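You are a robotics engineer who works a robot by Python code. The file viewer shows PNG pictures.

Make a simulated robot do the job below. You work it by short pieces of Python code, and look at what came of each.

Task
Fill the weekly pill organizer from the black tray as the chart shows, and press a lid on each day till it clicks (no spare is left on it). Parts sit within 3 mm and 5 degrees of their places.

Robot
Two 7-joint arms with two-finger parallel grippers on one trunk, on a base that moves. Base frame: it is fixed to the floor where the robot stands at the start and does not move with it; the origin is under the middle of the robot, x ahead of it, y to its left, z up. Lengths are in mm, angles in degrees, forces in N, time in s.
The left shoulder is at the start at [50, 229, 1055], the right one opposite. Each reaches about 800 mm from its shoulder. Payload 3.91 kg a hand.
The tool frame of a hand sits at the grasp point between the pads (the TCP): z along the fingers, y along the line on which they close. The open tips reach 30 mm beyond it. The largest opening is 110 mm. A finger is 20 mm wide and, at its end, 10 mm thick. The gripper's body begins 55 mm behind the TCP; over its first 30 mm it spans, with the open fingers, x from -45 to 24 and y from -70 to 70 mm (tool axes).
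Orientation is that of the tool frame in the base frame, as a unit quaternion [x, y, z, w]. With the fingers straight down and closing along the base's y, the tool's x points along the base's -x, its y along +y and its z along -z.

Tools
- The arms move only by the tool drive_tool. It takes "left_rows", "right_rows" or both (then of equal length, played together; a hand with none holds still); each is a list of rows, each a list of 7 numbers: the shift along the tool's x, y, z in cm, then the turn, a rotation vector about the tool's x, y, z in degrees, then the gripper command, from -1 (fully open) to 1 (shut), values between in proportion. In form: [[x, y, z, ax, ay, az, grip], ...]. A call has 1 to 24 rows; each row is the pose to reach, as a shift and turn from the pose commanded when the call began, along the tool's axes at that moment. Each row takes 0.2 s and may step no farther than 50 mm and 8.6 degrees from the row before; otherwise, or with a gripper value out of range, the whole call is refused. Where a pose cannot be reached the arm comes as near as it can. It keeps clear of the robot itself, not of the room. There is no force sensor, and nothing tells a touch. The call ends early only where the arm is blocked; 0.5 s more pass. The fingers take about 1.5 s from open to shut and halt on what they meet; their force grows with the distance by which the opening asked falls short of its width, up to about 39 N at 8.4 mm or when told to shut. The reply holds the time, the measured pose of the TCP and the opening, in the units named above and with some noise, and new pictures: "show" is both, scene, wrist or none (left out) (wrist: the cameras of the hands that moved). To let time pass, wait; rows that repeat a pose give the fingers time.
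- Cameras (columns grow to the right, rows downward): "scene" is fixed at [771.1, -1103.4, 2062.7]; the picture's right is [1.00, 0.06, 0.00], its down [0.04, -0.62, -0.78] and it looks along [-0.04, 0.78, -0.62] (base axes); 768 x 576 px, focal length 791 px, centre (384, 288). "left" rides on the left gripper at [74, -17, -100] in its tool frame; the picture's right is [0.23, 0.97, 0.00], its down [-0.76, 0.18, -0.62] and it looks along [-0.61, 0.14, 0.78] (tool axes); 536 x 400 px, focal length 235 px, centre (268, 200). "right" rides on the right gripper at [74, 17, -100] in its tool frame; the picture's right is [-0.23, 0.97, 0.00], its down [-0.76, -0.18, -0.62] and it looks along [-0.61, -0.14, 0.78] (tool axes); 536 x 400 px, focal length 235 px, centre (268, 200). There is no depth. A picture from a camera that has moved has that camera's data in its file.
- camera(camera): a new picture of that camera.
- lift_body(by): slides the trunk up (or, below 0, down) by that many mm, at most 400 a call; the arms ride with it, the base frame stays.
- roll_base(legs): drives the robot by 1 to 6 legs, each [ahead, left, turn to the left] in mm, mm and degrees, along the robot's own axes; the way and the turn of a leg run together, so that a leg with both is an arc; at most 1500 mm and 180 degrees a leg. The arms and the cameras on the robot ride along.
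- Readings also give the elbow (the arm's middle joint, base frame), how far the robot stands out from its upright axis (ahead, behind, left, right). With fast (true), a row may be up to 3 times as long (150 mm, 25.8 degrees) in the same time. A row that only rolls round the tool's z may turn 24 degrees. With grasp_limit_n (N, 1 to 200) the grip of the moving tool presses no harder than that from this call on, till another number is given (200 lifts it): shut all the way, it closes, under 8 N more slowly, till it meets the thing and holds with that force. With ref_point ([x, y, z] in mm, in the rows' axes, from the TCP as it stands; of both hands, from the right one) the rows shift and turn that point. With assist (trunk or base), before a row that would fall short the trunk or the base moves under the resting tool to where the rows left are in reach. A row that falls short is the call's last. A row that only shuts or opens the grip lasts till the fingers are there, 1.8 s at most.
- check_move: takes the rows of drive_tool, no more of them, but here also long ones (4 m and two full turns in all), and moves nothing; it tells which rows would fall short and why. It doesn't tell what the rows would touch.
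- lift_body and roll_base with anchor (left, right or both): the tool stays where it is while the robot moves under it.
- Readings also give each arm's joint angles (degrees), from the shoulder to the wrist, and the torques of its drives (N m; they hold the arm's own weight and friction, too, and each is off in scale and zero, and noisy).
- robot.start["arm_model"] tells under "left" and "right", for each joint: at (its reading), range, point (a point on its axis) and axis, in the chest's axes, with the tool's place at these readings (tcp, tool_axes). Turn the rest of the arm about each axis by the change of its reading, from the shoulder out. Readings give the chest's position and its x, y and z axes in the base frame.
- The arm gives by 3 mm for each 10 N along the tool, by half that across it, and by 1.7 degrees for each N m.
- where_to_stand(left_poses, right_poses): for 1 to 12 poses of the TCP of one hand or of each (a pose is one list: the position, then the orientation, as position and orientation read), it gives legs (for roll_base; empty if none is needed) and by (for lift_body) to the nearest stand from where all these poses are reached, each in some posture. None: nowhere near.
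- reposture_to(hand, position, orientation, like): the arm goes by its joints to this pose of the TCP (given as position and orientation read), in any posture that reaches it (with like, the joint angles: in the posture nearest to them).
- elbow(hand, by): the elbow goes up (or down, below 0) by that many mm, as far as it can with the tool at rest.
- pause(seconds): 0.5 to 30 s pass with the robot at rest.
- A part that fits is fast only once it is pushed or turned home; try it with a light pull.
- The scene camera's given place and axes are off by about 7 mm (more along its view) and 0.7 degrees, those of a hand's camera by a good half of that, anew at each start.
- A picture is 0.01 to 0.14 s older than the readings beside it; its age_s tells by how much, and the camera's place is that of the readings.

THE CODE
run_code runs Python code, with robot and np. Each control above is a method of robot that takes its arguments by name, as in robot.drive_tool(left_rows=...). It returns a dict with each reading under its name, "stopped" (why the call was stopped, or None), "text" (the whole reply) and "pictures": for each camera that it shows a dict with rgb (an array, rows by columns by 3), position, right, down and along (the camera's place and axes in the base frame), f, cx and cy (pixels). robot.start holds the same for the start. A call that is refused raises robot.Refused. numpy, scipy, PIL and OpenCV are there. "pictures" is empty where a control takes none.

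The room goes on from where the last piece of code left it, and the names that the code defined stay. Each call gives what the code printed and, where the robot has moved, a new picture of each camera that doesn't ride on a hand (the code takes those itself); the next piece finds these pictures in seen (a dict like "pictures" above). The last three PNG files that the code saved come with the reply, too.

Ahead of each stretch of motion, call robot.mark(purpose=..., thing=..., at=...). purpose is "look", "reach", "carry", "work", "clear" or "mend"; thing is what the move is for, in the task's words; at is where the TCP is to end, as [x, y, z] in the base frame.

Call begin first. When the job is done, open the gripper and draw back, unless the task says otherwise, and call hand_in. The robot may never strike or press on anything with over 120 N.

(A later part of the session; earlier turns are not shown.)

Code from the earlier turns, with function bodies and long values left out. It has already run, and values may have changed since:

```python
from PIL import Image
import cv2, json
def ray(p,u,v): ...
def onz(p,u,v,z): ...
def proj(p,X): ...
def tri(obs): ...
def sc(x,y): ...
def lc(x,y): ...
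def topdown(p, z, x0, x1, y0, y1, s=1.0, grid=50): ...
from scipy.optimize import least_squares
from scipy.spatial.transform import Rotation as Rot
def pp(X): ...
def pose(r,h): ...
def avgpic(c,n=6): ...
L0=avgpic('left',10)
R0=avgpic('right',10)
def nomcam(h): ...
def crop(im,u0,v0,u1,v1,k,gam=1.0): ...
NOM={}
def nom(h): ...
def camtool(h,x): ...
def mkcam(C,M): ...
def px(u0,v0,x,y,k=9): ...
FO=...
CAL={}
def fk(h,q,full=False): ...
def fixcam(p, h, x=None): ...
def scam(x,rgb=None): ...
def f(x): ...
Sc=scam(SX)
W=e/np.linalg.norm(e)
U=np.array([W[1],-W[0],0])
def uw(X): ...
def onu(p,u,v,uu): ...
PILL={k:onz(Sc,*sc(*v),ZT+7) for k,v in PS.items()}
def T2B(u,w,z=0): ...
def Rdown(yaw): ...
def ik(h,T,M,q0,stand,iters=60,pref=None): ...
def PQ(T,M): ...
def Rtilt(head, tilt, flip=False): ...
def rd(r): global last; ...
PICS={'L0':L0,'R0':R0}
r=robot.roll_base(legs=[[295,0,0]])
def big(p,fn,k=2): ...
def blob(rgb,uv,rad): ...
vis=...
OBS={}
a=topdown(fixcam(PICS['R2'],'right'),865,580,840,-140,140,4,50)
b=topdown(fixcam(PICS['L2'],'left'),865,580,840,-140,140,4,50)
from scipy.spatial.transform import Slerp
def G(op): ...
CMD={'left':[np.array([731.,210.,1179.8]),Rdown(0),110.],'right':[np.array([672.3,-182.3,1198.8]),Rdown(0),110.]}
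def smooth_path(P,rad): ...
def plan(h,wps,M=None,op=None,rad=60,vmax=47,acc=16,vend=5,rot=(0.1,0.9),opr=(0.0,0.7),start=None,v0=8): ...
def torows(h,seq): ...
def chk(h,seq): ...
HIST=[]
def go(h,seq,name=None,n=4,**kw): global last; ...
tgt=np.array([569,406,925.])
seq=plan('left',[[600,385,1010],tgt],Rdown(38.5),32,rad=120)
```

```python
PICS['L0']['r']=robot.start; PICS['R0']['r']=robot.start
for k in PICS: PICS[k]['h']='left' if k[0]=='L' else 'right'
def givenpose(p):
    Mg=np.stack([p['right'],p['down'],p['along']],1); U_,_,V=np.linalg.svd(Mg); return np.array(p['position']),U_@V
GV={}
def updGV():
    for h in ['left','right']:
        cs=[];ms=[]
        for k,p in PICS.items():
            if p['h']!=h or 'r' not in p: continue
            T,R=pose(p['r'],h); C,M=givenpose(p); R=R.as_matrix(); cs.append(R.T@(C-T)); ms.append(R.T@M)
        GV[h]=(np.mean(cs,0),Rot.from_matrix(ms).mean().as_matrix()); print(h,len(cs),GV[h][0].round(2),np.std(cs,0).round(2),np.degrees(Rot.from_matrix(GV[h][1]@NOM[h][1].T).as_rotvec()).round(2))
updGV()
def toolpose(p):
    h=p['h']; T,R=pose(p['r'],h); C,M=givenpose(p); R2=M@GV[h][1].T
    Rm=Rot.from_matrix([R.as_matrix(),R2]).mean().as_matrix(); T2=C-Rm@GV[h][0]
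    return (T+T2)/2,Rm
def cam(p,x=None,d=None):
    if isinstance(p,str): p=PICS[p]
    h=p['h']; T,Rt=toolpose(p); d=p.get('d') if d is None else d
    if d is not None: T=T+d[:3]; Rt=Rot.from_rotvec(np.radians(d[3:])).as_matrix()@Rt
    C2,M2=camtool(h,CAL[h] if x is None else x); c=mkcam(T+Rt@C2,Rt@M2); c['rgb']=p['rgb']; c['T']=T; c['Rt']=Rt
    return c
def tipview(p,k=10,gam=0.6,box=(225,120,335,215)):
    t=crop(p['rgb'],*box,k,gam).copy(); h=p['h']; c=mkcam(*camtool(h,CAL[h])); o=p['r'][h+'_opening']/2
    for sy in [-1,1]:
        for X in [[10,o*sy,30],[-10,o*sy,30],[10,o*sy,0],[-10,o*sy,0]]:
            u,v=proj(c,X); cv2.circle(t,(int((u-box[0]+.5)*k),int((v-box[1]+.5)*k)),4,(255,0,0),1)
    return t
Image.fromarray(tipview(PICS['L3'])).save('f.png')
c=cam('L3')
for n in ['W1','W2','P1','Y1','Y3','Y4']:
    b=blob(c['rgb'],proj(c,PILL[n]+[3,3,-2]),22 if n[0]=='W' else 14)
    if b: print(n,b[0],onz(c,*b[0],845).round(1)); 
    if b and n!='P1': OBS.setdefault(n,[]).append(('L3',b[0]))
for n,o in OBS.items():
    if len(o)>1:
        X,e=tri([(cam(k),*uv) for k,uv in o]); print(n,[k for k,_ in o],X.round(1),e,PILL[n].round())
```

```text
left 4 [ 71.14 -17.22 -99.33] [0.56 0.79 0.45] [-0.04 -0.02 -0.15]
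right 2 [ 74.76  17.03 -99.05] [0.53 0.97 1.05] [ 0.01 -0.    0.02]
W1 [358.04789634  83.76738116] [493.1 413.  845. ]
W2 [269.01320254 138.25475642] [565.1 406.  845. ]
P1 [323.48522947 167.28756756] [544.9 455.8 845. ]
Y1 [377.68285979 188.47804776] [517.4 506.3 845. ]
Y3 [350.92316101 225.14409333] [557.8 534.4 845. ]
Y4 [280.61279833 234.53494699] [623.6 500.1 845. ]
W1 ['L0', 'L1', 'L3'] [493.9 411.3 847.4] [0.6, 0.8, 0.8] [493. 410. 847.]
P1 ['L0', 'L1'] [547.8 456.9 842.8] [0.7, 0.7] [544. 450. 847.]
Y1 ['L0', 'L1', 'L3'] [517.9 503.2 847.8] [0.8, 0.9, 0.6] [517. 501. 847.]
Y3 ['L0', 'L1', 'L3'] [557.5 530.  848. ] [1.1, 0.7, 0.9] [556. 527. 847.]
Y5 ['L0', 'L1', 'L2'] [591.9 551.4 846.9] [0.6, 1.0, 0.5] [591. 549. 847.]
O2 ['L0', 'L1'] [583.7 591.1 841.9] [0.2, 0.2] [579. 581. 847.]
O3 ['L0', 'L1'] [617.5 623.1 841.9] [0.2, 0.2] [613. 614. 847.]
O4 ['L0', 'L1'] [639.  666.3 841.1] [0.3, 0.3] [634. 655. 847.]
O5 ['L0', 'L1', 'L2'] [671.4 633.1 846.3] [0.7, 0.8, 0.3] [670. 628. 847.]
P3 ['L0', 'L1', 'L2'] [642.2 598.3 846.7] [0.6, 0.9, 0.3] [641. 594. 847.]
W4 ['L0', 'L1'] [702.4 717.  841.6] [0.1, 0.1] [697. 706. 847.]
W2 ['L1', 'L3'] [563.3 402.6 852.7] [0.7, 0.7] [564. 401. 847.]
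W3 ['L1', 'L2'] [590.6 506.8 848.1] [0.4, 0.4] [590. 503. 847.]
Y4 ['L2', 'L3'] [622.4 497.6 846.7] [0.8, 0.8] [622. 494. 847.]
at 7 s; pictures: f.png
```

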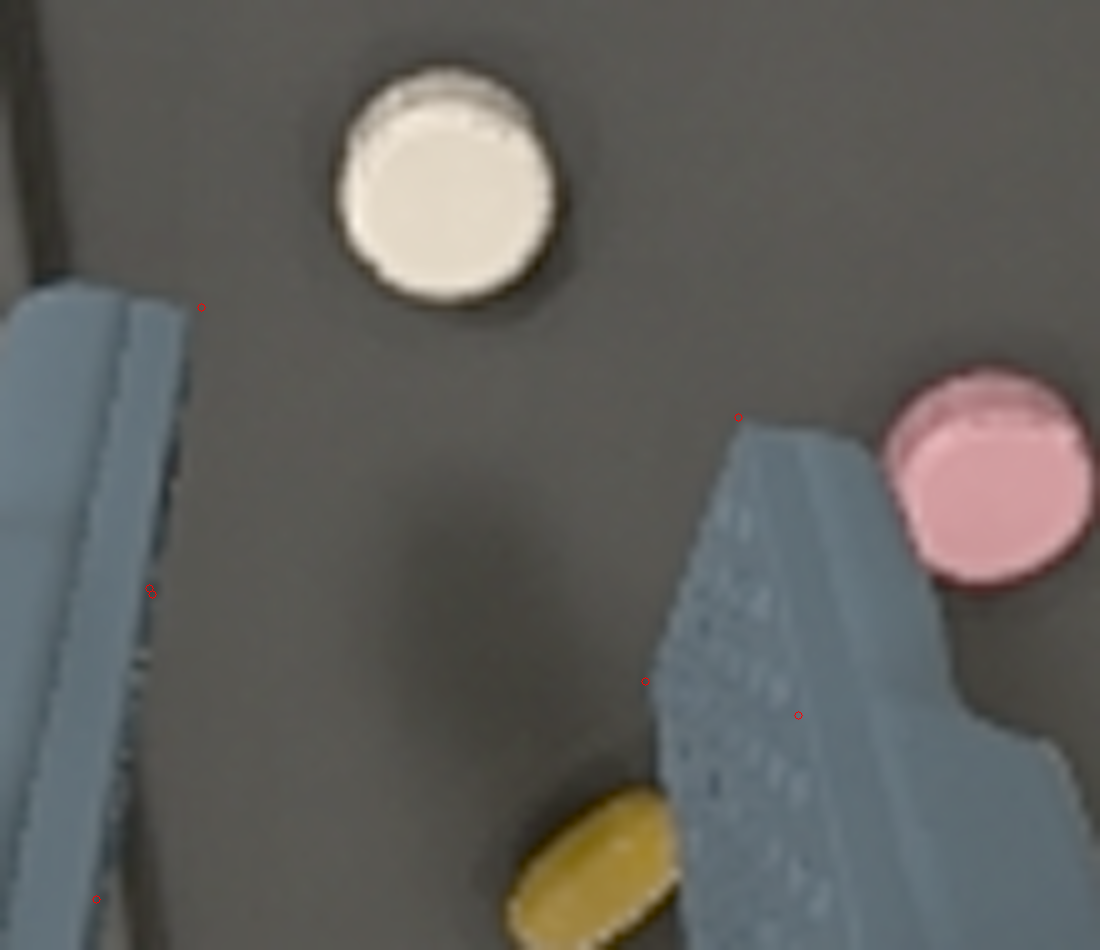

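```python
FO={h:[(X[0]/10,X[1]/55,55.,uv) for X,uv in FO[h]] for h in FO}
FO['left']+=[(1,-1,16.3,px(225,120,191,308,10)),(1,1,16.3,px(225,120,742,424,10)),(-1,1,16.3,px(225,120,651,678,10))]
FOFF={'left':np.zeros(3),'right':np.zeros(3)}
def BA(h='left',verbose=True,extra=None):
    names=[n for n in OBS if any(PICS[k]['h']==h for k,_ in OBS[n])]; ks=sorted({k for n in names for k,_ in OBS[n] if PICS[k]['h']==h})
    tp={k:toolpose(PICS[k]) for k in ks}
    x0=np.r_[CAL[h],0.4,9.7,np.zeros(3),[846]*4,np.zeros(6*len(ks)),np.concatenate([PILL[n][:2] for n in names])]
    def un(x): return x[:6],x[6],x[7],x[8:11],dict(zip('WOYP',x[11:15])),x[15:15+6*len(ks)].reshape(-1,6),x[15+6*len(ks):].reshape(-1,2)
    def f(x):
        cal,dl,hw,fo,zz,D,XY=un(x); C2,M2=camtool(h,cal); ct=mkcam(C2,M2)
        out=[cal[:3]/3,cal[3:]/0.35,[(dl-.4)/.4,(hw-9.7)/.4],fo/0.7,(D/[.55,.55,.55,.1,.1,.1]).ravel(),np.diff(x[11:15])/1.0]
        for sx,sy,o,uv in FO[h]: out.append((proj(ct,np.array([sx*hw,sy*(o+dl),30])+fo)-uv)/0.4)
        cs={}
        for k,d in zip(ks,D):
            Rt=Rot.from_rotvec(np.radians(d[3:])).as_matrix()@tp[k][1]; cs[k]=mkcam(tp[k][0]+d[:3]+Rt@C2,Rt@M2)
        for n,xy in zip(names,XY):
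            for k,uv in OBS[n]:
                if k in cs: out.append((proj(cs[k],np.r_[xy,zz[n[0]]])-uv)/0.3)
        return np.concatenate(out)
    r=least_squares(f,x0,loss='soft_l1',f_scale=2); cal,dl,hw,fo,zz,D,XY=un(r.x); sd=np.sqrt(np.diag(np.linalg.inv(r.jac.T@r.jac)))
    CAL[h]=cal; FOFF[h]=fo
    for k,d in zip(ks,D): PICS[k]['d']=d
    for n,xy in zip(names,XY): PILL[n]=np.r_[xy,zz[n[0]]]
    print('cal',cal.round(2),sd[:6].round(2),'dl,hw',round(dl,2),round(hw,2),'fo',fo.round(2),'z',{k:round(v,1) for k,v in zz.items()},sd[11].round(2),'rms',np.sqrt(np.mean(r.fun**2)).round(2))
    if verbose:
        for k,d in zip(ks,D): print(' ',k,d.round(2))
BA()
for n in ['W1','W2','P1','Y1','Y3','Y4']: print(n,PILL[n].round(1))
def fitdisc(c,hull,X):
    th=np.linspace(0,2*np.pi,32,endpoint=False); dirs=np.stack([np.cos(th),np.sin(th)],1); sup=(hull@dirs.T).max(0)
    ph=np.linspace(0,2*np.pi,120)
    def f(x):
        ring=np.stack([x[0]+x[2]*np.cos(ph),x[1]+x[2]*np.sin(ph),0*ph+X[2]],1)
        uv=proj(c,np.vstack([ring+[0,0,x[3]/2],ring-[0,0,x[3]/2]])); return (uv@dirs.T).max(0)-sup
    r=least_squares(f,[X[0],X[1],8,7]); return r.x.round(2),np.abs(r.fun).max().round(2)
c=cam('L3')
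for n in ['W1','W2']: print(n,fitdisc(c,blob(c['rgb'],proj(c,PILL[n]),22)[1],PILL[n]))
Image.fromarray(topdown(c,845,470,660,370,560,5,50)).save('t.png')
```

```text
cal [ 0.51 -0.55  3.92 -0.04  0.11  0.1 ] [0.84 0.73 0.91 0.13 0.16 0.12] dl,hw 0.57 9.7 fo [-0.03  0.02 -0.18] z {'W': np.float64(848.6), 'O': np.float64(848.4), 'Y': np.float64(848.7), 'P': np.float64(848.7)} 1.38 rms 0.29
  L0 [ 0.09 -0.03  0.21  0.07 -0.05  0.03]
  L1 [-0.18 -0.02 -0.16 -0.03  0.04 -0.01]
  L2 [ 0.07  0.04 -0.02 -0.01 -0.01 -0.02]
  L3 [ 0.01  0.   -0.02 -0.01  0.01 -0.01]
W1 [492.8 411.6 848.6]
W2 [563.9 404.7 848.6]
P1 [543.9 454.1 848.7]
Y1 [516.8 503.9 848.7]
Y3 [556.7 531.  848.7]
Y4 [621.3 497.2 848.7]
W1 (array([493.05, 411.72,   7.92,   5.83]), np.float64(0.41))
W2 (array([563.92, 404.76,   7.85,   5.85]), np.float64(0.65))
at 7 s; pictures: t.png
```

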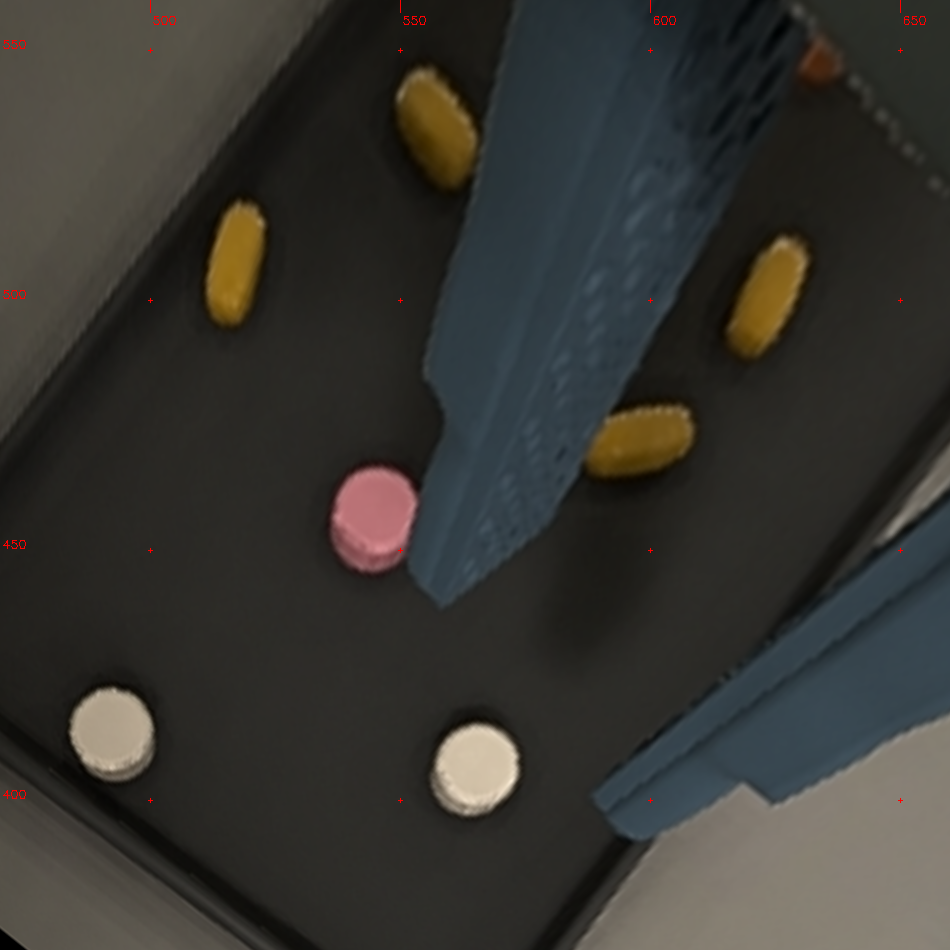

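```python
def sync(h,p,g=0.7,gr=0.15):
    T,Rt=toolpose(p); CMD[h][0]=CMD[h][0]+g*(T-CMD[h][0])
    CMD[h][1]=Rot.from_rotvec(gr*Rot.from_matrix(Rt@CMD[h][1].T).as_rotvec()).as_matrix()@CMD[h][1]
sync('left',PICS['L3'],1.0)
print(CMD['left'][0])
seq=plan('left',[[563.9,404.7,877.5]],Rdown(38.5),32,acc=10,vend=2)
p=go('left',seq,'L4',grasp_limit_n=15)
c=cam('L4')
Image.fromarray(tipview(p)).save('f.png'); big(p,'l.png')
```

```text
[564.71702302 404.24587852 925.09710418]
L4 t 7.8 stop None cmd [563.9 404.7 877.5] read-cmd [1.2 2.1 0.5] cam-cmd [ 1.7  2.1 -0. ] fk-cmd [0.8 2.  0.3] rot [0.07 0.15 0.04] [0.09 0.26 0.32] open 32.6 elb [ 596.  216. 1201.] [  70.   96. -100.  126.   72.  -65.   72.] chest z 1199.9
  !! ["left joints allow a turn about the tool's z of: [240.0, -100.0]"]
at 8 s; pictures: scene, f.png, l.png
```

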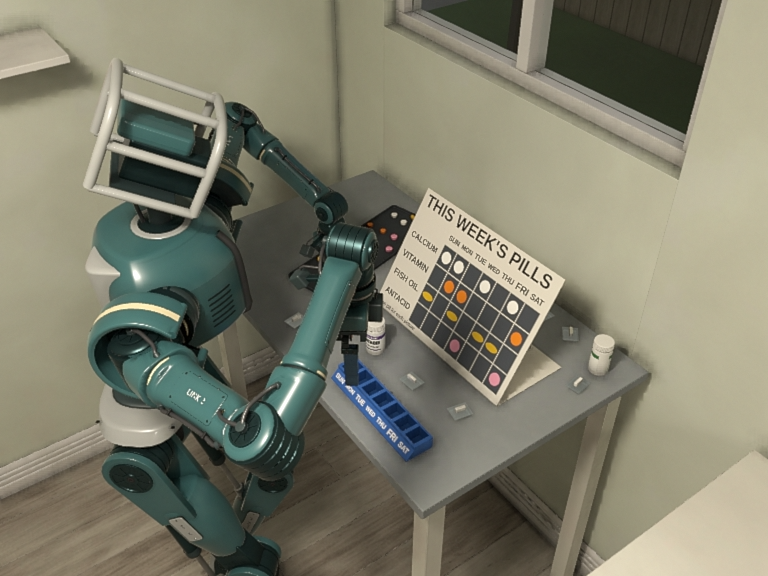

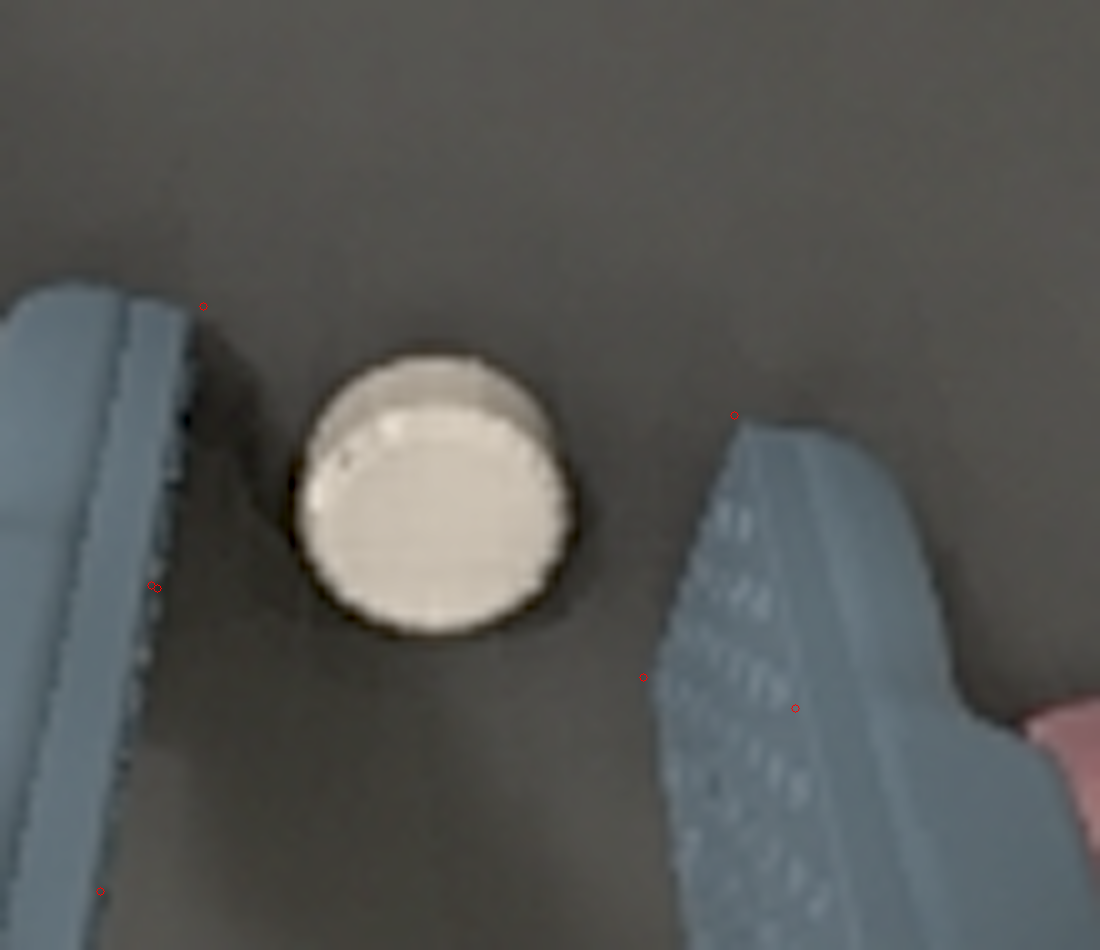

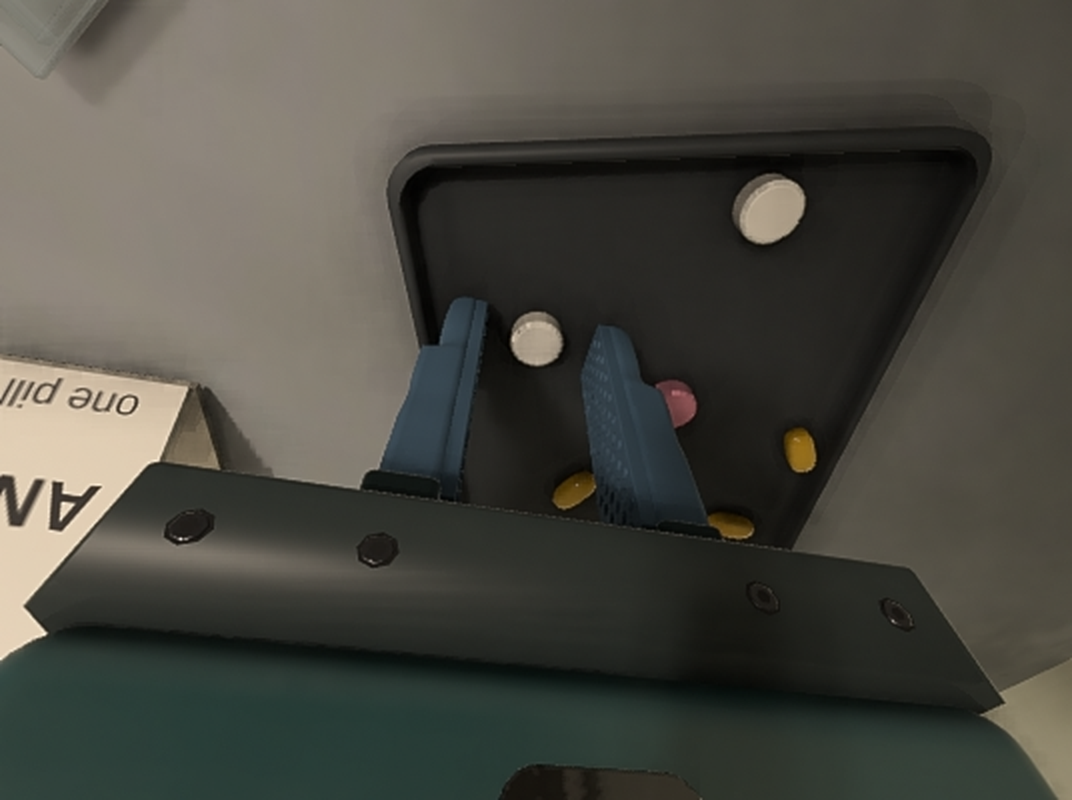

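```python
def addobs(k,names,show=False):
    c=cam(k)
    for n in names:
        d=np.linalg.norm(PILL[n]-c['position']); uv=proj(c,PILL[n]); zc=(PILL[n]-c['position'])@c['along']
        b=blob(c['rgb'],uv,int(235*15/zc*(d/zc)**0.7)+3)
        if b is None: print('no',n); continue
        uvb=b[0]
        if n[0]!='Y':
            x,e=fitdisc(c,b[1],PILL[n]); uvb=proj(c,np.r_[x[:2],PILL[n][2]])
            if show: print(n,x,e)
            if e>1.0: print('skip',n,e); continue
        OBS[n]=[o for o in OBS.get(n,[]) if o[0]!=k]+[(k,uvb)]
addobs('L3',['W1','W2'],True); addobs('L4',['W1','W2','Y1'],True)
BA()
for k in ['L0','L1','L2','L3','L4']:
    p=PICS[k]; c=cam(k); print(k,'read-est',(pose(p['r'],'left')[0]-c['T']).round(1),'cam-est',(fixcam(p,'left')['T']-c['T']).round(1), p['r']['chest position'],p['r']['robot x, y, heading'])
c=cam('L4'); print('pill in tool',(c['Rt'].T@(PILL['W2']-c['T'])).round(1))
```

```text
W1 [493.04 411.72   7.91   5.8 ] 0.45
W2 [563.92 404.76   7.85   5.85] 0.65
W1 [492.95 412.24   7.84   5.99] 0.71
W2 [563.95 405.21   7.71   6.75] 0.65
cal [ 0.56 -0.57  3.92 -0.07  0.11  0.09] [0.82 0.71 0.91 0.11 0.14 0.11] dl,hw 0.58 9.7 fo [ 0.02  0.08 -0.18] z {'W': np.float64(848.5), 'O': np.float64(848.5), 'Y': np.float64(848.9), 'P': np.float64(848.8)} 1.26 rms 0.29
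  L0 [ 0.11  0.02  0.23  0.07 -0.05  0.03]
  L1 [-0.17 -0.01 -0.16 -0.03  0.04 -0.01]
  L2 [ 0.08  0.05 -0.01 -0.   -0.01 -0.02]
  L3 [-0.03  0.14  0.09  0.    0.02 -0.01]
  L4 [ 0.   -0.19 -0.15 -0.01 -0.01  0.01]
L0 read-est [-0.3  0.7 -0.2] cam-est [ 2.9 -0.8 -0.9] [0.9, 0.3, 1054.9] [0.4, 0.2, 0.2]
L1 read-est [ 0.6 -0.3  0.4] cam-est [ 2.6  0.4 -0.7] [0.4, 0.1, 1201.5] [0.4, 0.2, 0.2]
L2 read-est [-0.3 -0.4 -0.3] cam-est [ 3.   0.4 -0.3] [298.1, 0.3, 1201.9] [302.5, 1.2, 0.1]
L3 read-est [ 0.  -0.1  0. ] cam-est [ 2.2  1.7 -0.8] [296.5, 0.7, 1199.9] [302.8, 1.2, 0.1]
L4 read-est [0.8 1.1 0.1] cam-est [ 1.3  1.1 -0.5] [296.5, 0.7, 1199.9] [302.8, 1.2, 0.1]
pill in tool [ 0.8 -0.3 29.4]
at 8 s; pictures: none, as the robot has not moved
```

```python
sync('left',PICS['L4'],0.6)
T,M,_=CMD['left']; T=np.array([564.0,405.0,876.4])
p=go('left',[[T,M,32],[T,M,0]],'L5',grasp_limit_n=15)
Image.fromarray(tipview(p)).save('f.png')
def ptop(k,z,u0,u1,w0,w1,s=5,grid=10,gam=1.0):
    # view from above in the table frame: right = -w, up = +u
    c=cam(k) if isinstance(k,str) else k
    ws=np.arange(w1,w0,-1/s); us=np.arange(u1,u0,-1/s); Wg,Ug=np.meshgrid(ws,us)
    X=Ug[...,None]*U+Wg[...,None]*W+np.array([0,0,z]); uv=proj(c,X).astype(np.float32)
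    im=cv2.remap(c['rgb'],uv[...,0],uv[...,1],cv2.INTER_CUBIC); im=((im/255.)**gam*255).astype(np.uint8)
    if grid:
        for gw in range(int(np.ceil(w0/grid))*grid,int(w1)+1,grid):
            cc=int(round((w1-gw)*s))
            if gw%(2*grid)==0: cv2.putText(im,str(gw),(cc-14,12),0,0.4,(255,255,0),1)
            for gu in range(int(np.ceil(u0/grid))*grid,int(u1)+1,grid):
                cv2.circle(im,(cc,int(round((u1-gu)*s))),1,(255,0,0),-1)
        for gu in range(int(np.ceil(u0/grid))*grid,int(u1)+1,grid):
            if gu%(2*grid)==0: cv2.putText(im,str(gu),(0,int(round((u1-gu)*s))+4),0,0.4,(255,255,0),1)
    return im
Image.fromarray(np.vstack([ptop(k,871,515,600,-585,-285,4.5,gam=.7) for k in ['L0','L1','L2']])).save('t.png')
```

```text
L5 t 9.5 stop None cmd [564.  405.  876.4] read-cmd [ 1.6 -0.2 -0.7] cam-cmd [ 1.6  0.7 -0. ] fk-cmd [0.6 0.9 0.1] rot [0.21 0.05 0.02] [0.22 0.14 0.16] open 15.2 elb [ 596.  214. 1200.] [  70.   96. -100.  126.   72.  -65.   73.] chest z 1199.9
  !! ["left joints allow a turn about the tool's z of: [240.0, -100.0]"]
at 10 s; pictures: scene, f.png, t.png
```

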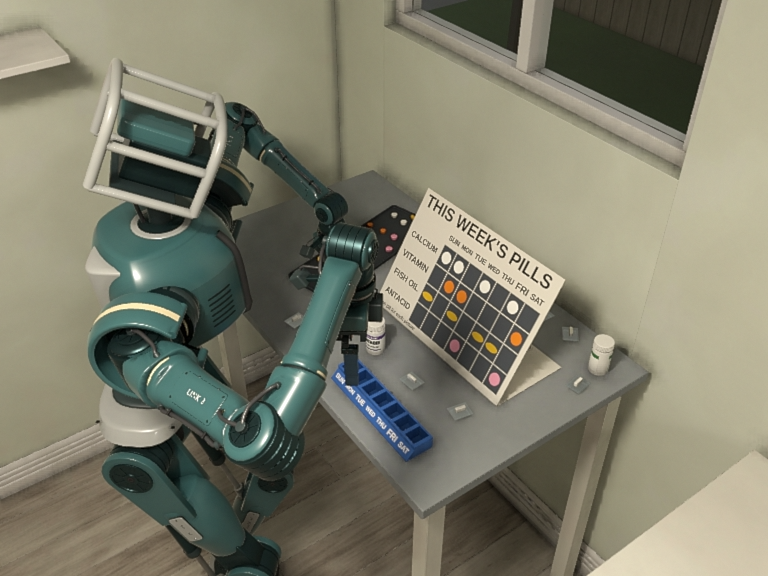

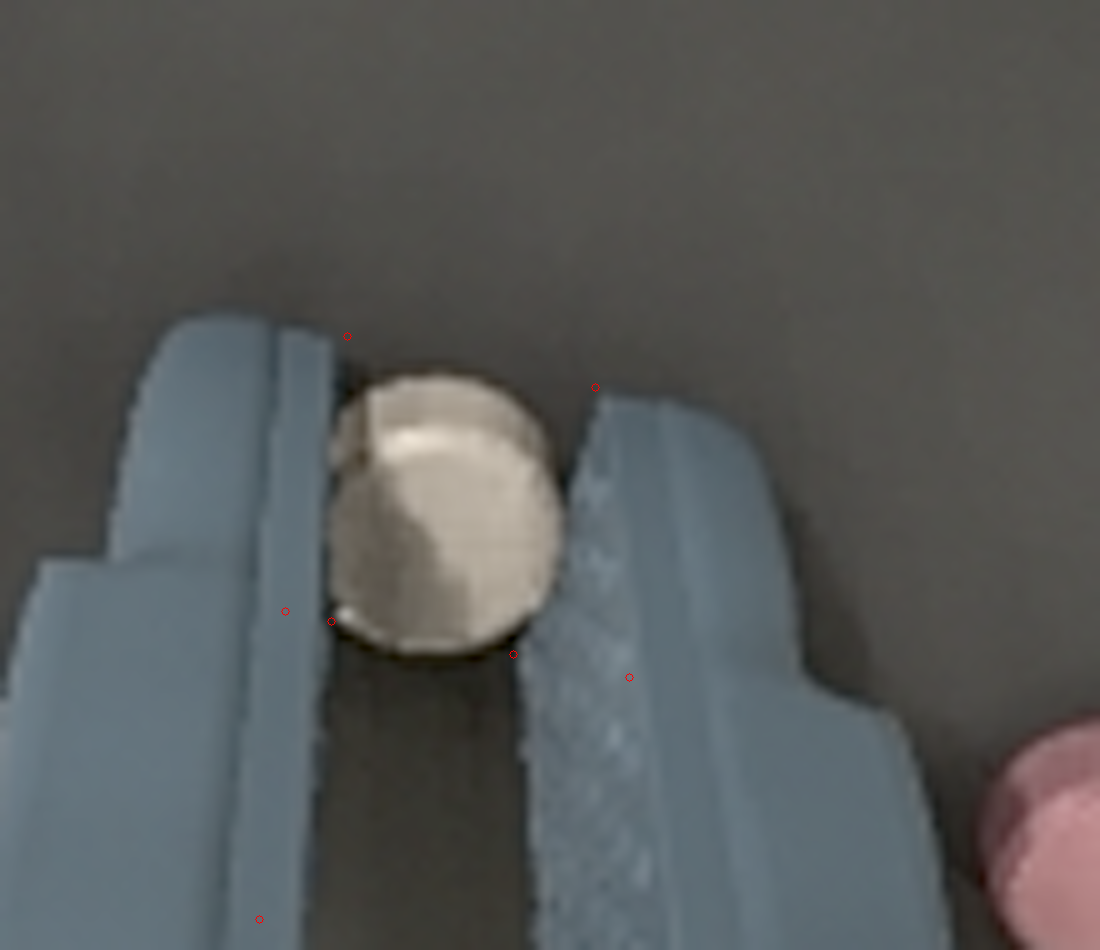

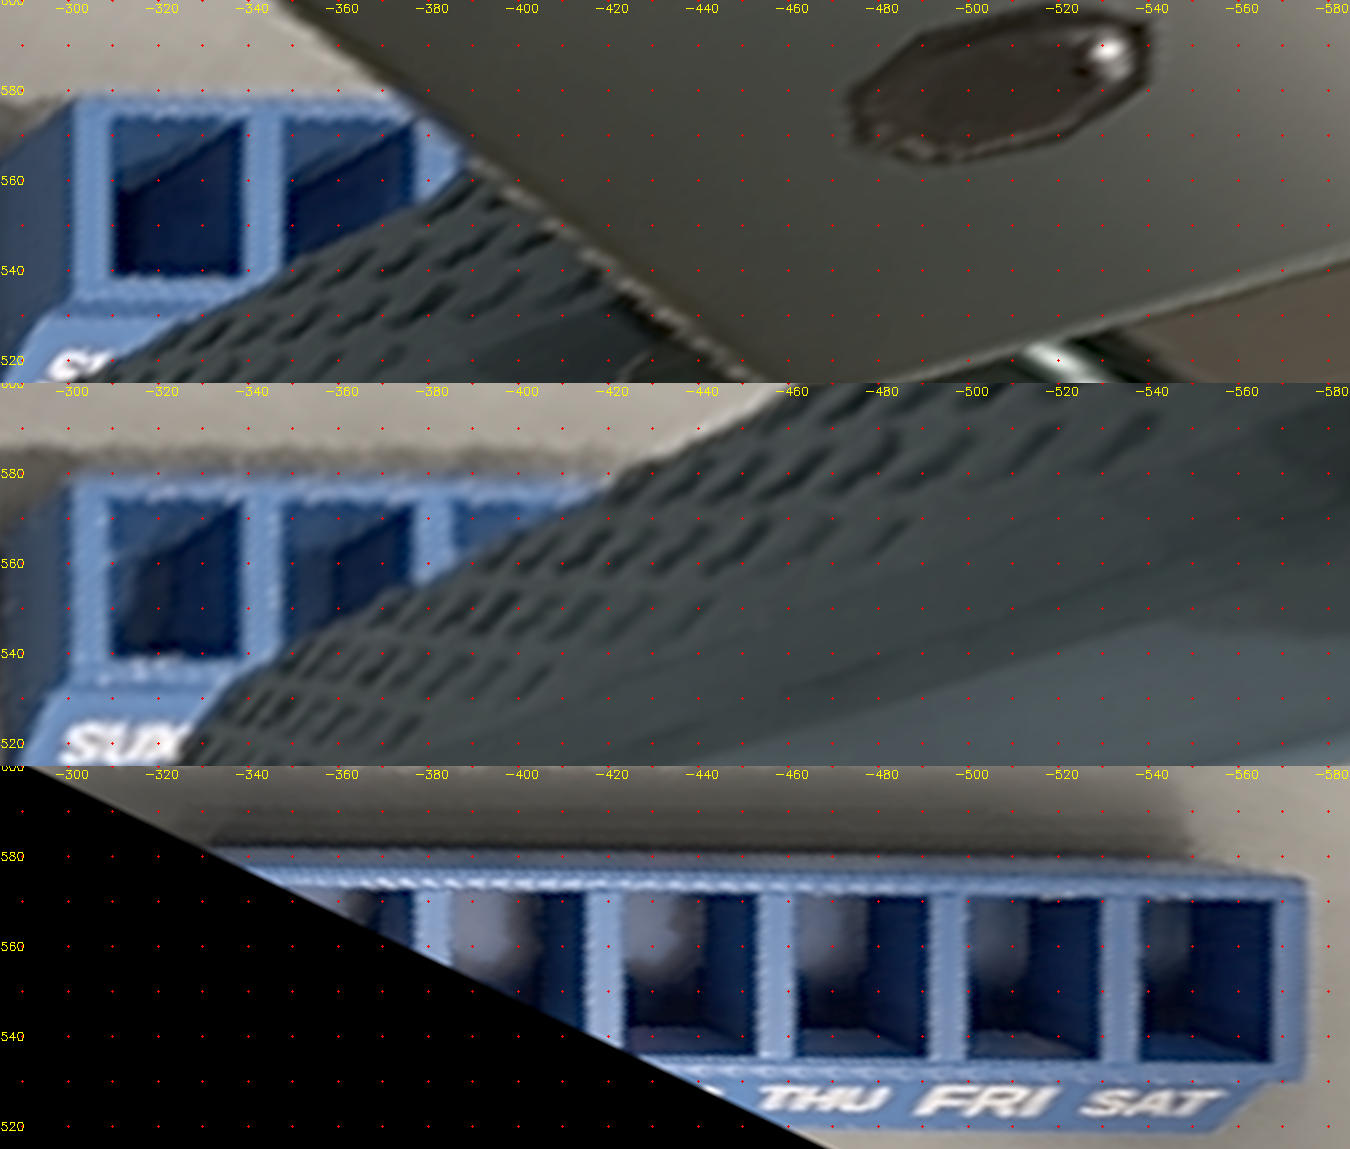

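```python
FO['left']+=[(1,-1,7.6,px(225,120,334,338,10)),(1,1,7.6,px(225,120,602,395,10)),(-1,1,7.6,px(225,120,520,655,10))]
sync('left',PICS['L5'],0.4)
DAYS=['SUN','MON','TUE','WED','THU','FRI','SAT']
CELL={d:T2B(556.3-3.8*i/6,-323.8-229*i/6,871) for i,d in enumerate(DAYS)}
YAW=37.7
T0=CMD['left'][0]
seq=plan('left',[T0+[0,0,75],T2B(560,-210,960),CELL['SUN']+[0,0,85],CELL['SUN']+[0,0,52]],Rdown(YAW),rad=70)
if chk('left',seq):
    robot.mark(purpose='carry',thing='white calcium pill into SUN',at=list(CELL['SUN']+[0,0,33]))
    p=go('left',seq,'L6'); big(p,'l.png')
    Image.fromarray(ptop('L6',871,515,600,-585,-285,4.5,gam=.7)).save('t.png')
```

```text
11 rows: every row is in reach
L6 t 12.2 stop None cmd [636.7  94.5 923. ] read-cmd [1.2 0.6 1.7] cam-cmd [2.1 2.4 0.3] fk-cmd [1.2 1.4 0.2] rot [ 0.04 -0.11  0.  ] [ 0.03 -0.02  0.07] open 15.2 elb [ 719.  -71. 1146.] [ 79.  36. -96. 122.  76. -84. 125.] chest z 1198.4
  !! ["left joints allow a turn about the tool's z of: [300.0, -50.0]"]
at 12 s; pictures: scene, l.png, t.png
```

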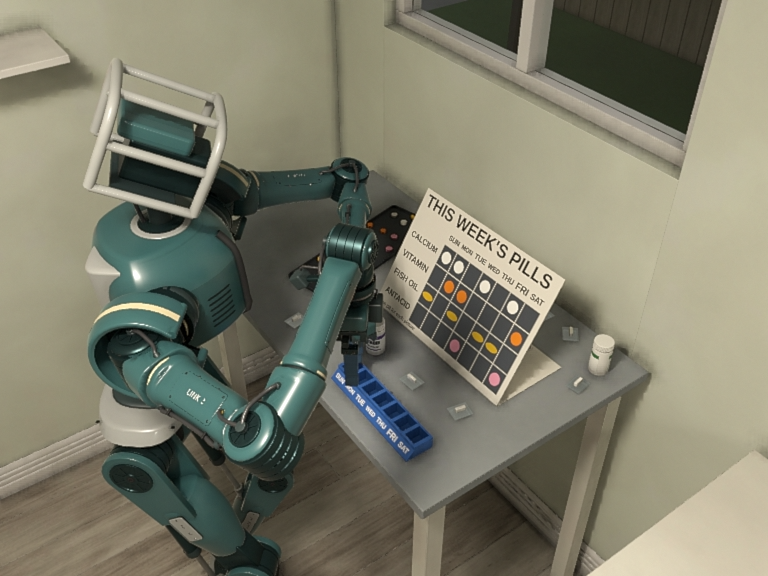

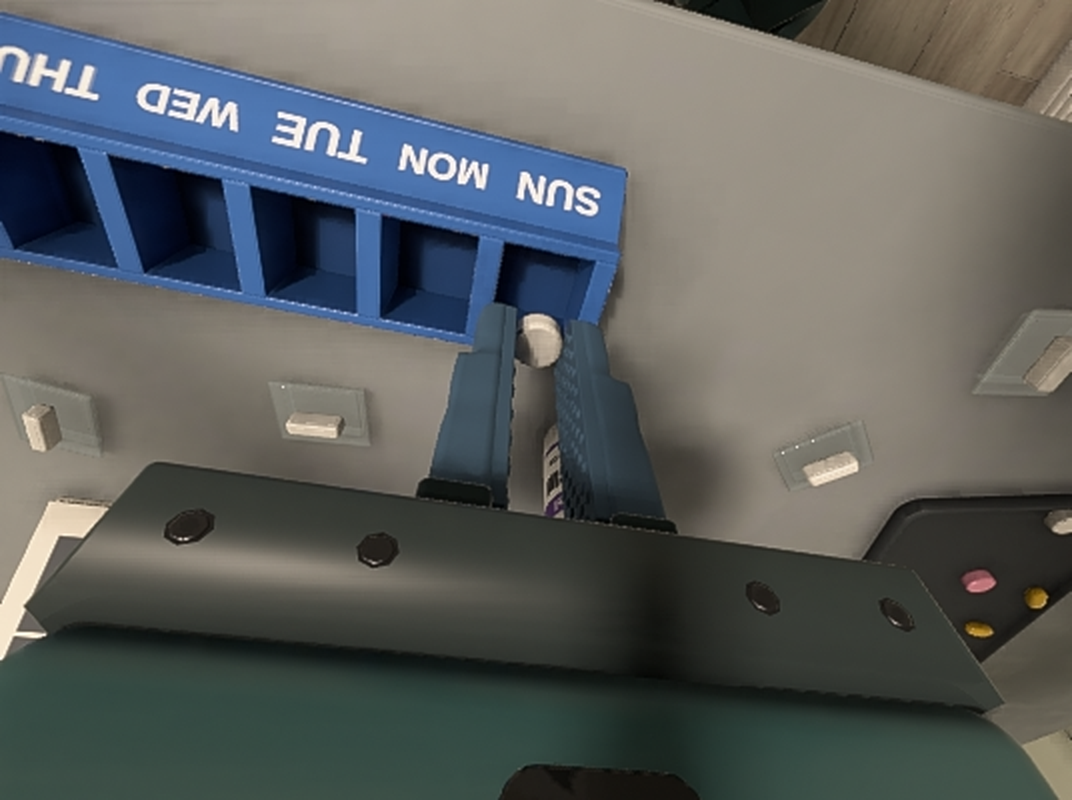

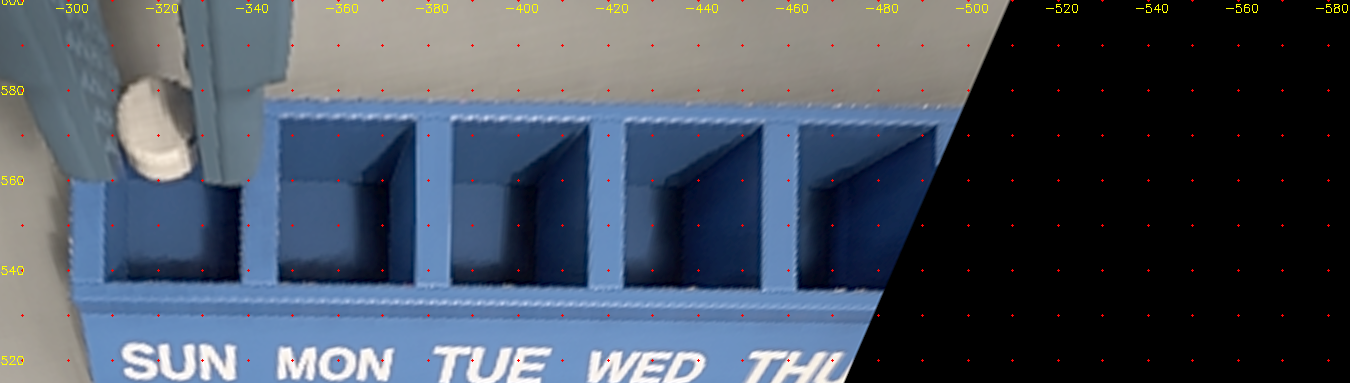

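```python
CELL={d:T2B(555.6-3.0*i/6,-323.3-229.8*i/6,871) for i,d in enumerate(DAYS)}
sync('left',PICS['L6'],0.7)
T=CELL['SUN']+[0,0,33]+6.5*U
seq=plan('left',[T],Rdown(YAW),acc=10,vend=3)
seq+=[[T,Rdown(YAW),0],[T,Rdown(YAW),26]]
p=go('left',seq,'L7'); big(p,'l.png')
c=cam('L3')
def fitcaps(c,hull,X,a0):
    th=np.linspace(0,2*np.pi,32,endpoint=False); dirs=np.stack([np.cos(th),np.sin(th)],1); sup=(hull@dirs.T).max(0)
    i=np.arange(400)+.5; zz=1-2*i/400; sph=np.stack([np.sqrt(1-zz**2)*np.cos(2.39996*i),np.sqrt(1-zz**2)*np.sin(2.39996*i),zz],1)
    def f(x):
        e=np.array([np.cos(np.radians(x[2])),np.sin(np.radians(x[2])),0]); c0=np.r_[x[:2],X[2]]
        uv=proj(c,np.vstack([c0+x[3]*e+x[4]*sph,c0-x[3]*e+x[4]*sph])); return (uv@dirs.T).max(0)-sup
    r=least_squares(f,[X[0],X[1],a0,6,5],diff_step=1e-5); return r.x.round(2),np.abs(r.fun).max().round(2)
for k,n,a in [('L3','Y1',80),('L4','Y1',80),('L3','Y4',65),('L2','Y4',65),('L2','Y2',12),('L2','Y5',45),('L0','Y5',45)]:
    c=cam(k); print(k,n,fitcaps(c,blob(c['rgb'],proj(c,PILL[n]),20 if k!='L0' else 14)[1],PILL[n],a),PILL[n].round(1))
```

```text
L7 t 13.4 stop None cmd [640.9  98.6 904. ] read-cmd [ 0.6  1.2 -1.2] cam-cmd [2.1 2.  0.2] fk-cmd [ 0.7 -0.3 -1.5] rot [-0.04  0.11 -0.14] [-0.07  0.09  0.01] open 25.8 elb [ 716.  -66. 1136.] [ 77.  36. -97. 120.  73. -82. 124.] chest z 1198.4
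  !! ["left joints allow a turn about the tool's z of: [300.0, -50.0]"]
L3 Y1 (array([516.9 , 504.08,  76.89,   6.06,   4.52]), np.float64(0.58)) [516.7 504.1 848.9]
L4 Y1 (array([516.85, 504.28,  76.32,   5.5 ,   4.6 ]), np.float64(0.32)) [516.7 504.1 848.9]
L3 Y4 (array([621.26, 497.64,  67.95,   5.27,   4.93]), np.float64(0.33)) [621.2 497.4 848.9]
L2 Y4 (array([621.27, 497.38,  68.69,   6.26,   4.48]), np.float64(0.36)) [621.2 497.4 848.9]
Traceback (most recent call last):
  File "code20", line 17, in <module>
    c=cam(k); print(k,n,fitcaps(c,blob(c['rgb'],proj(c,PILL[n]),20 if k!='L0' else 14)[1],PILL[n],a),PILL[n].round(1))
                                  ~~~~~~~~~~~~~~~~~~~~~~~~~~~~~~~~~~~~~~~~~~~~~~~~~~~~^^^
TypeError: 'NoneType' object is not subscriptable
at 14 s; pictures: scene, l.png
```

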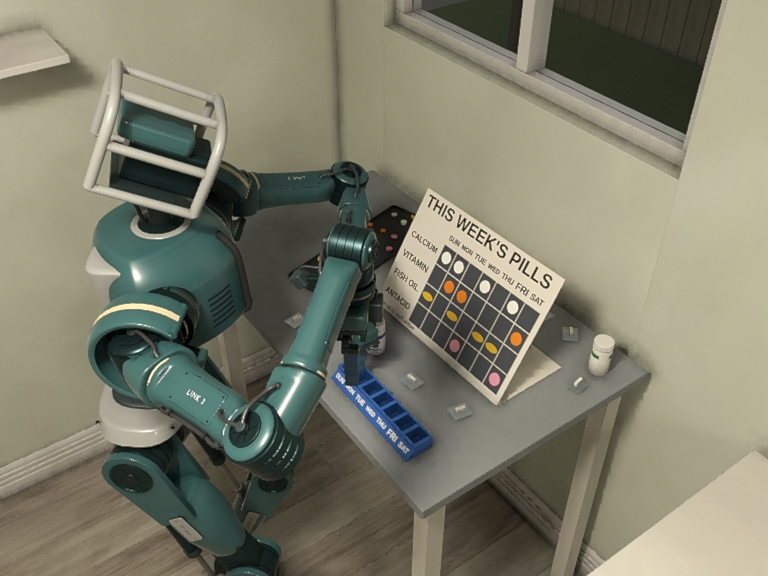

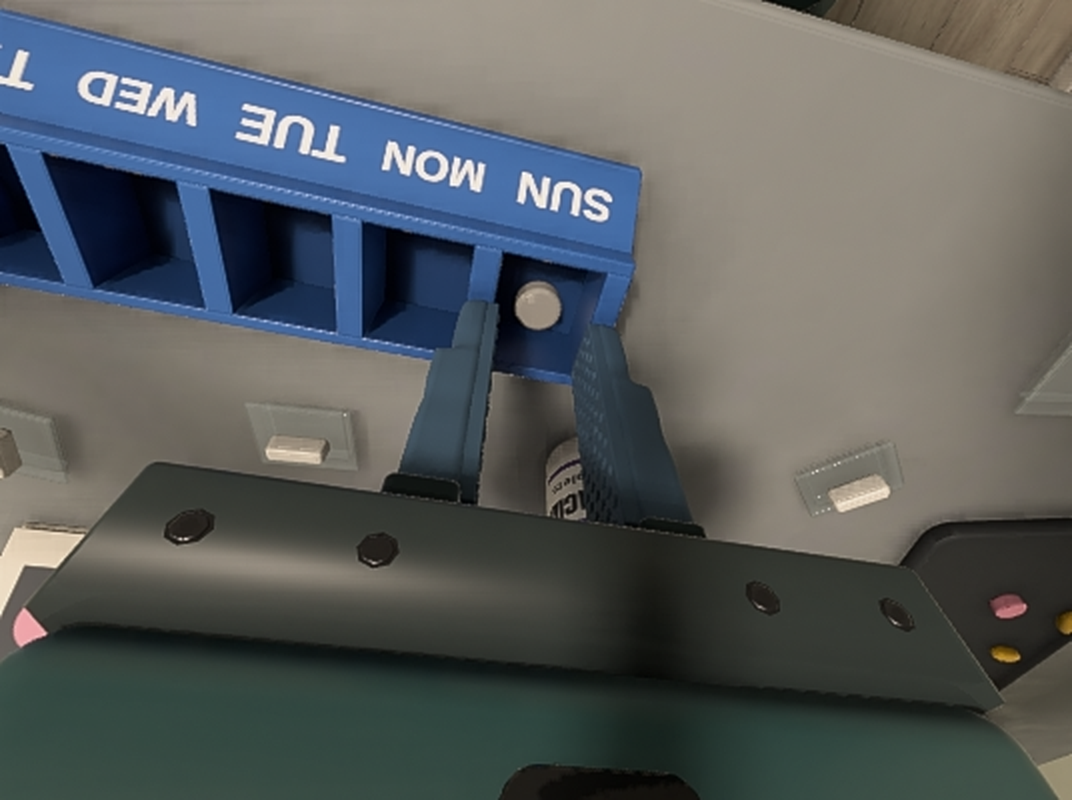

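```python
from scipy.spatial import cKDTree
ZT=842.
c2=cam('L2')
cBL=tri([(c2,*lc(723,108)),(cam('L1'),*lc(607,398)),(cam('L0'),*lc(627,494))])[0]
cTL=tri([(c2,*lc(945,469)),(Sc,*sc(590,98))])
print(uw(cBL),uw(cTL[0]),cTL[1],uw(onz(cam('L7'),*lc(28,523),ZT)),uw(onz(cam('L6'),*lc(50,500),ZT)),uw(onz(Sc,*sc(830,858),ZT)))
b1=tri([(c2,*lc(514,69)),(cam('L1'),*lc(456,423)),(Sc,*sc(403,563))]);print('bottle top',uw(b1[0]),b1[1])
o,d=ray(Sc,*sc(1068,419)); print('TR',uw(o+d*(cTL[0][2]-o[2])/d[2]))
print('b3',uw(onz(cam('L1'),*px(290,230,445,275,10),ZT)))
print('b2 top',uw(onz(Sc,*sc(1205,635),b1[0][2])),uw(onz(Sc,*sc(1205,635),b1[0][2]+10)))
```

```text
[ 741. -145.  844.] [ 892. -143. 1100.] [2.3, 2.3] [ 749. -564.  842.] [ 752. -572.  842.] [ 750. -568.  842.]
bottle top [ 645. -279.  921.] [0.7, 0.4, 0.5]
TR [ 900. -563. 1100.]
b3 [ 988. -139.  842.]
b2 top [1000. -614.  921.] [ 990. -621.  931.]
at 14 s; pictures: none, as the robot has not moved
```

```python
def quad(a,b,c,d,step=6):
    n=int(np.linalg.norm(b-a)/step)+2; m=int(np.linalg.norm(d-a)/step)+2
    s,t=np.meshgrid(np.linspace(0,1,n),np.linspace(0,1,m)); s=s.reshape(-1,1);t=t.reshape(-1,1)
    return (1-s)*(1-t)*a+s*(1-t)*b+s*t*c+(1-s)*t*d
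def cyl(c,r,z0,z1):
    th=np.linspace(0,2*np.pi,24,endpoint=False)
    return np.array([[c[0]+rr*np.cos(t),c[1]+rr*np.sin(t),z] for t in th for z,rr in [(z,r) for z in np.linspace(z0,z1,15)]+[(z1,r*.6),(z1,r*.2)]])
OB={'chart':quad(T2B(741,-143,842),T2B(750,-570,842),T2B(902,-568,1102),T2B(893,-141,1102)),
    'b1':cyl(T2B(645,-279),23,842,923),'b2':cyl(T2B(1001,-615),24,842,926),'b3':cyl(T2B(1008,-145),24,842,930)}
WALLU=1088.
def boxd(P,lo,hi): return np.linalg.norm(np.maximum(0,np.maximum(np.array(lo)-P,P-np.array(hi))),axis=1)
def segd(P,a,b):
    t=np.clip((P-a)@(b-a)/((b-a)@(b-a)+1e-9),0,1); return np.linalg.norm(P-a-t[:,None]*(b-a),axis=1)
def handparts(h,op):
    s=1 if h=='left' else -1; o=op/2
    boxes={'tip':([-10,-o-10,5],[10,o+10,30]),'finger':([-12,-o-18,-55],[12,o+18,5]),'body':([-45,-70,-85],[24,70,-55]),'body2':([-55,-70,-135],[32,70,-85])}
    caps={'cam':([80,-18*s,-108],[80,-18*s,-108],28),'arm':([80,-18*s,-115],[30,0,-150],14),'wrist':([0,0,-135],[0,0,-190],52)}
    return boxes,caps
def clear(h,T,M,op,pts=None):
    boxes,caps=handparts(h,op); res=[]
    wc=[(n,T+M@np.array(a,float),T+M@np.array(b,float),r) for n,(a,b,r) in caps.items()]
    if pts is not None: wc+=[('fore',pts[5],pts[3],46),('elbow',pts[3],pts[3],68),('upper',pts[3],pts[1],56)]
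    for on,P in OB.items():
        Pl=(P-T)@M
        for n,(lo,hi) in boxes.items(): res.append((boxd(Pl,lo,hi).min(),on,n))
        for n,a,b,r in wc: res.append((segd(P,a,b).min()-r,on,n))
    for n,(lo,hi) in boxes.items():
        cs=np.array([[x,y,z] for x in (lo[0],hi[0]) for y in (lo[1],hi[1]) for z in (lo[2],hi[2])])@M.T+T
        res.append((WALLU-(cs@U).max(),'wall',n))
        if n[0]=='b': res.append((cs[:,2].min()-ZT,'table',n))
    for n,a,b,r in wc: res.append((WALLU-max(a@U,b@U)-r,'wall',n)); res.append((min(a[2],b[2])-r-ZT,'table',n))
    return sorted(res)
def curstand(): 
    ch=last['chest position']; ax=last['chest axes'][0]; return (ch[0],ch[1],np.degrees(np.arctan2(ax[1],ax[0])),ch[2])
def sweep(h,seq,q=None,stand=None,pr=True):
    q=np.array(last[h+'_joint angles']) if q is None else q; stand=stand or curstand(); worst={}
    prev=CMD[h] if stand==curstand() else seq[0]; emax=0
    for i,(T,M,op) in enumerate(seq):
        for Ti in [(T+prev[0])/2,T]:
            q,e,pts=ik(h,Ti,M,q,stand); emax=max(emax,e)
            for d,on,n in clear(h,Ti,M,op if op>0 else 16,pts):
                if d<worst.get(on,(1e9,))[0]: worst[on]=(round(float(d)),n,i)
        prev=(T,M,op)
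    if pr: print('clearance',worst,'ik',round(emax,1))
    return min(v[0] for v in worst.values())
def pillz(n): return 876.3
def pick(n,yaw,day,off=(0,0,0),op=30,name=None,far=False):
    T=np.r_[PILL[n][:2],pillz(n)]+np.array(off); T0=CMD['left'][0]; M=Rdown(yaw)
    wps=[T0+[0,0,50],T2B(565,-215,965)]+([T2B(700,-20,975)] if far else [])+[T+[0,0,80],T]
    seq=plan('left',wps,M,op,rad=70,vend=2,acc=14,rot=(0.08,0.85)); seq+=[[T,M,op],[T,M,0]]
    if sweep('left',seq)>15 and chk('left',seq):
        robot.mark(purpose='reach',thing={'W':'white calcium pill','O':'orange vitamin pill','Y':'yellow fish oil capsule','P':'pink antacid pill'}[n[0]]+' for '+day,at=[float(v) for v in T])
        p=go('left',seq,name or 'pick'+n,grasp_limit_n=15); sync('left',p,0.6); return p
    raise RuntimeError('not moved')
def drop(n,day,du,yaw=None,far=False,dw=0):
    T=CELL[day]+[0,0,33]+du*U+dw*W; T0=CMD['left'][0]; M=Rdown(YAW if yaw is None else yaw)
    wps=[T0+[0,0,80]]+([T2B(700,-20,975)] if far else [])+[T2B(565,-215,965),T+[0,0,52],T]
    seq=plan('left',wps,M,None,rad=70,vend=3,acc=14,rot=(0.15,0.85)); seq+=[[T,M,0],[T,M,22 if n[0]=='Y' else 26]]
    if sweep('left',seq)>15 and chk('left',seq):
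        robot.mark(purpose='carry',thing={'W':'white calcium pill','O':'orange vitamin pill','Y':'yellow fish oil capsule','P':'pink antacid pill'}[n[0]]+' into '+day,at=[float(v) for v in T])
        p=go('left',seq,'drop'+n); sync('left',p,0.6); return p
    raise RuntimeError('not moved')
sync('left',PICS['L7'],0.5)
p=pick('Y1',76.5,'SUN',op=22); big(p,'l.png')
```

```text
clearance {'b1': (44, 'tip', 3), 'chart': (113, 'body', 7), 'table': (89, 'body', 13), 'b3': (259, 'body', 15), 'wall': (283, 'body2', 12), 'b2': (426, 'body2', 0)} ik 6.9
16 rows: left hand would fall short: row 6 (row 6: joint 4 at its end (1 is at the shoulder); short by 23.0 mm and 2.0 degrees; another posture of the arm reaches the last pose; with assist the robot looks for a place from which the rows are in reach)
Traceback (most recent call last):
  File "code22", line 65, in <module>
    p=pick('Y1',76.5,'SUN',op=22); big(p,'l.png')
  File "code22", line 55, in pick
    raise RuntimeError('not moved')
RuntimeError: not moved
at 14 s; pictures: scene
```

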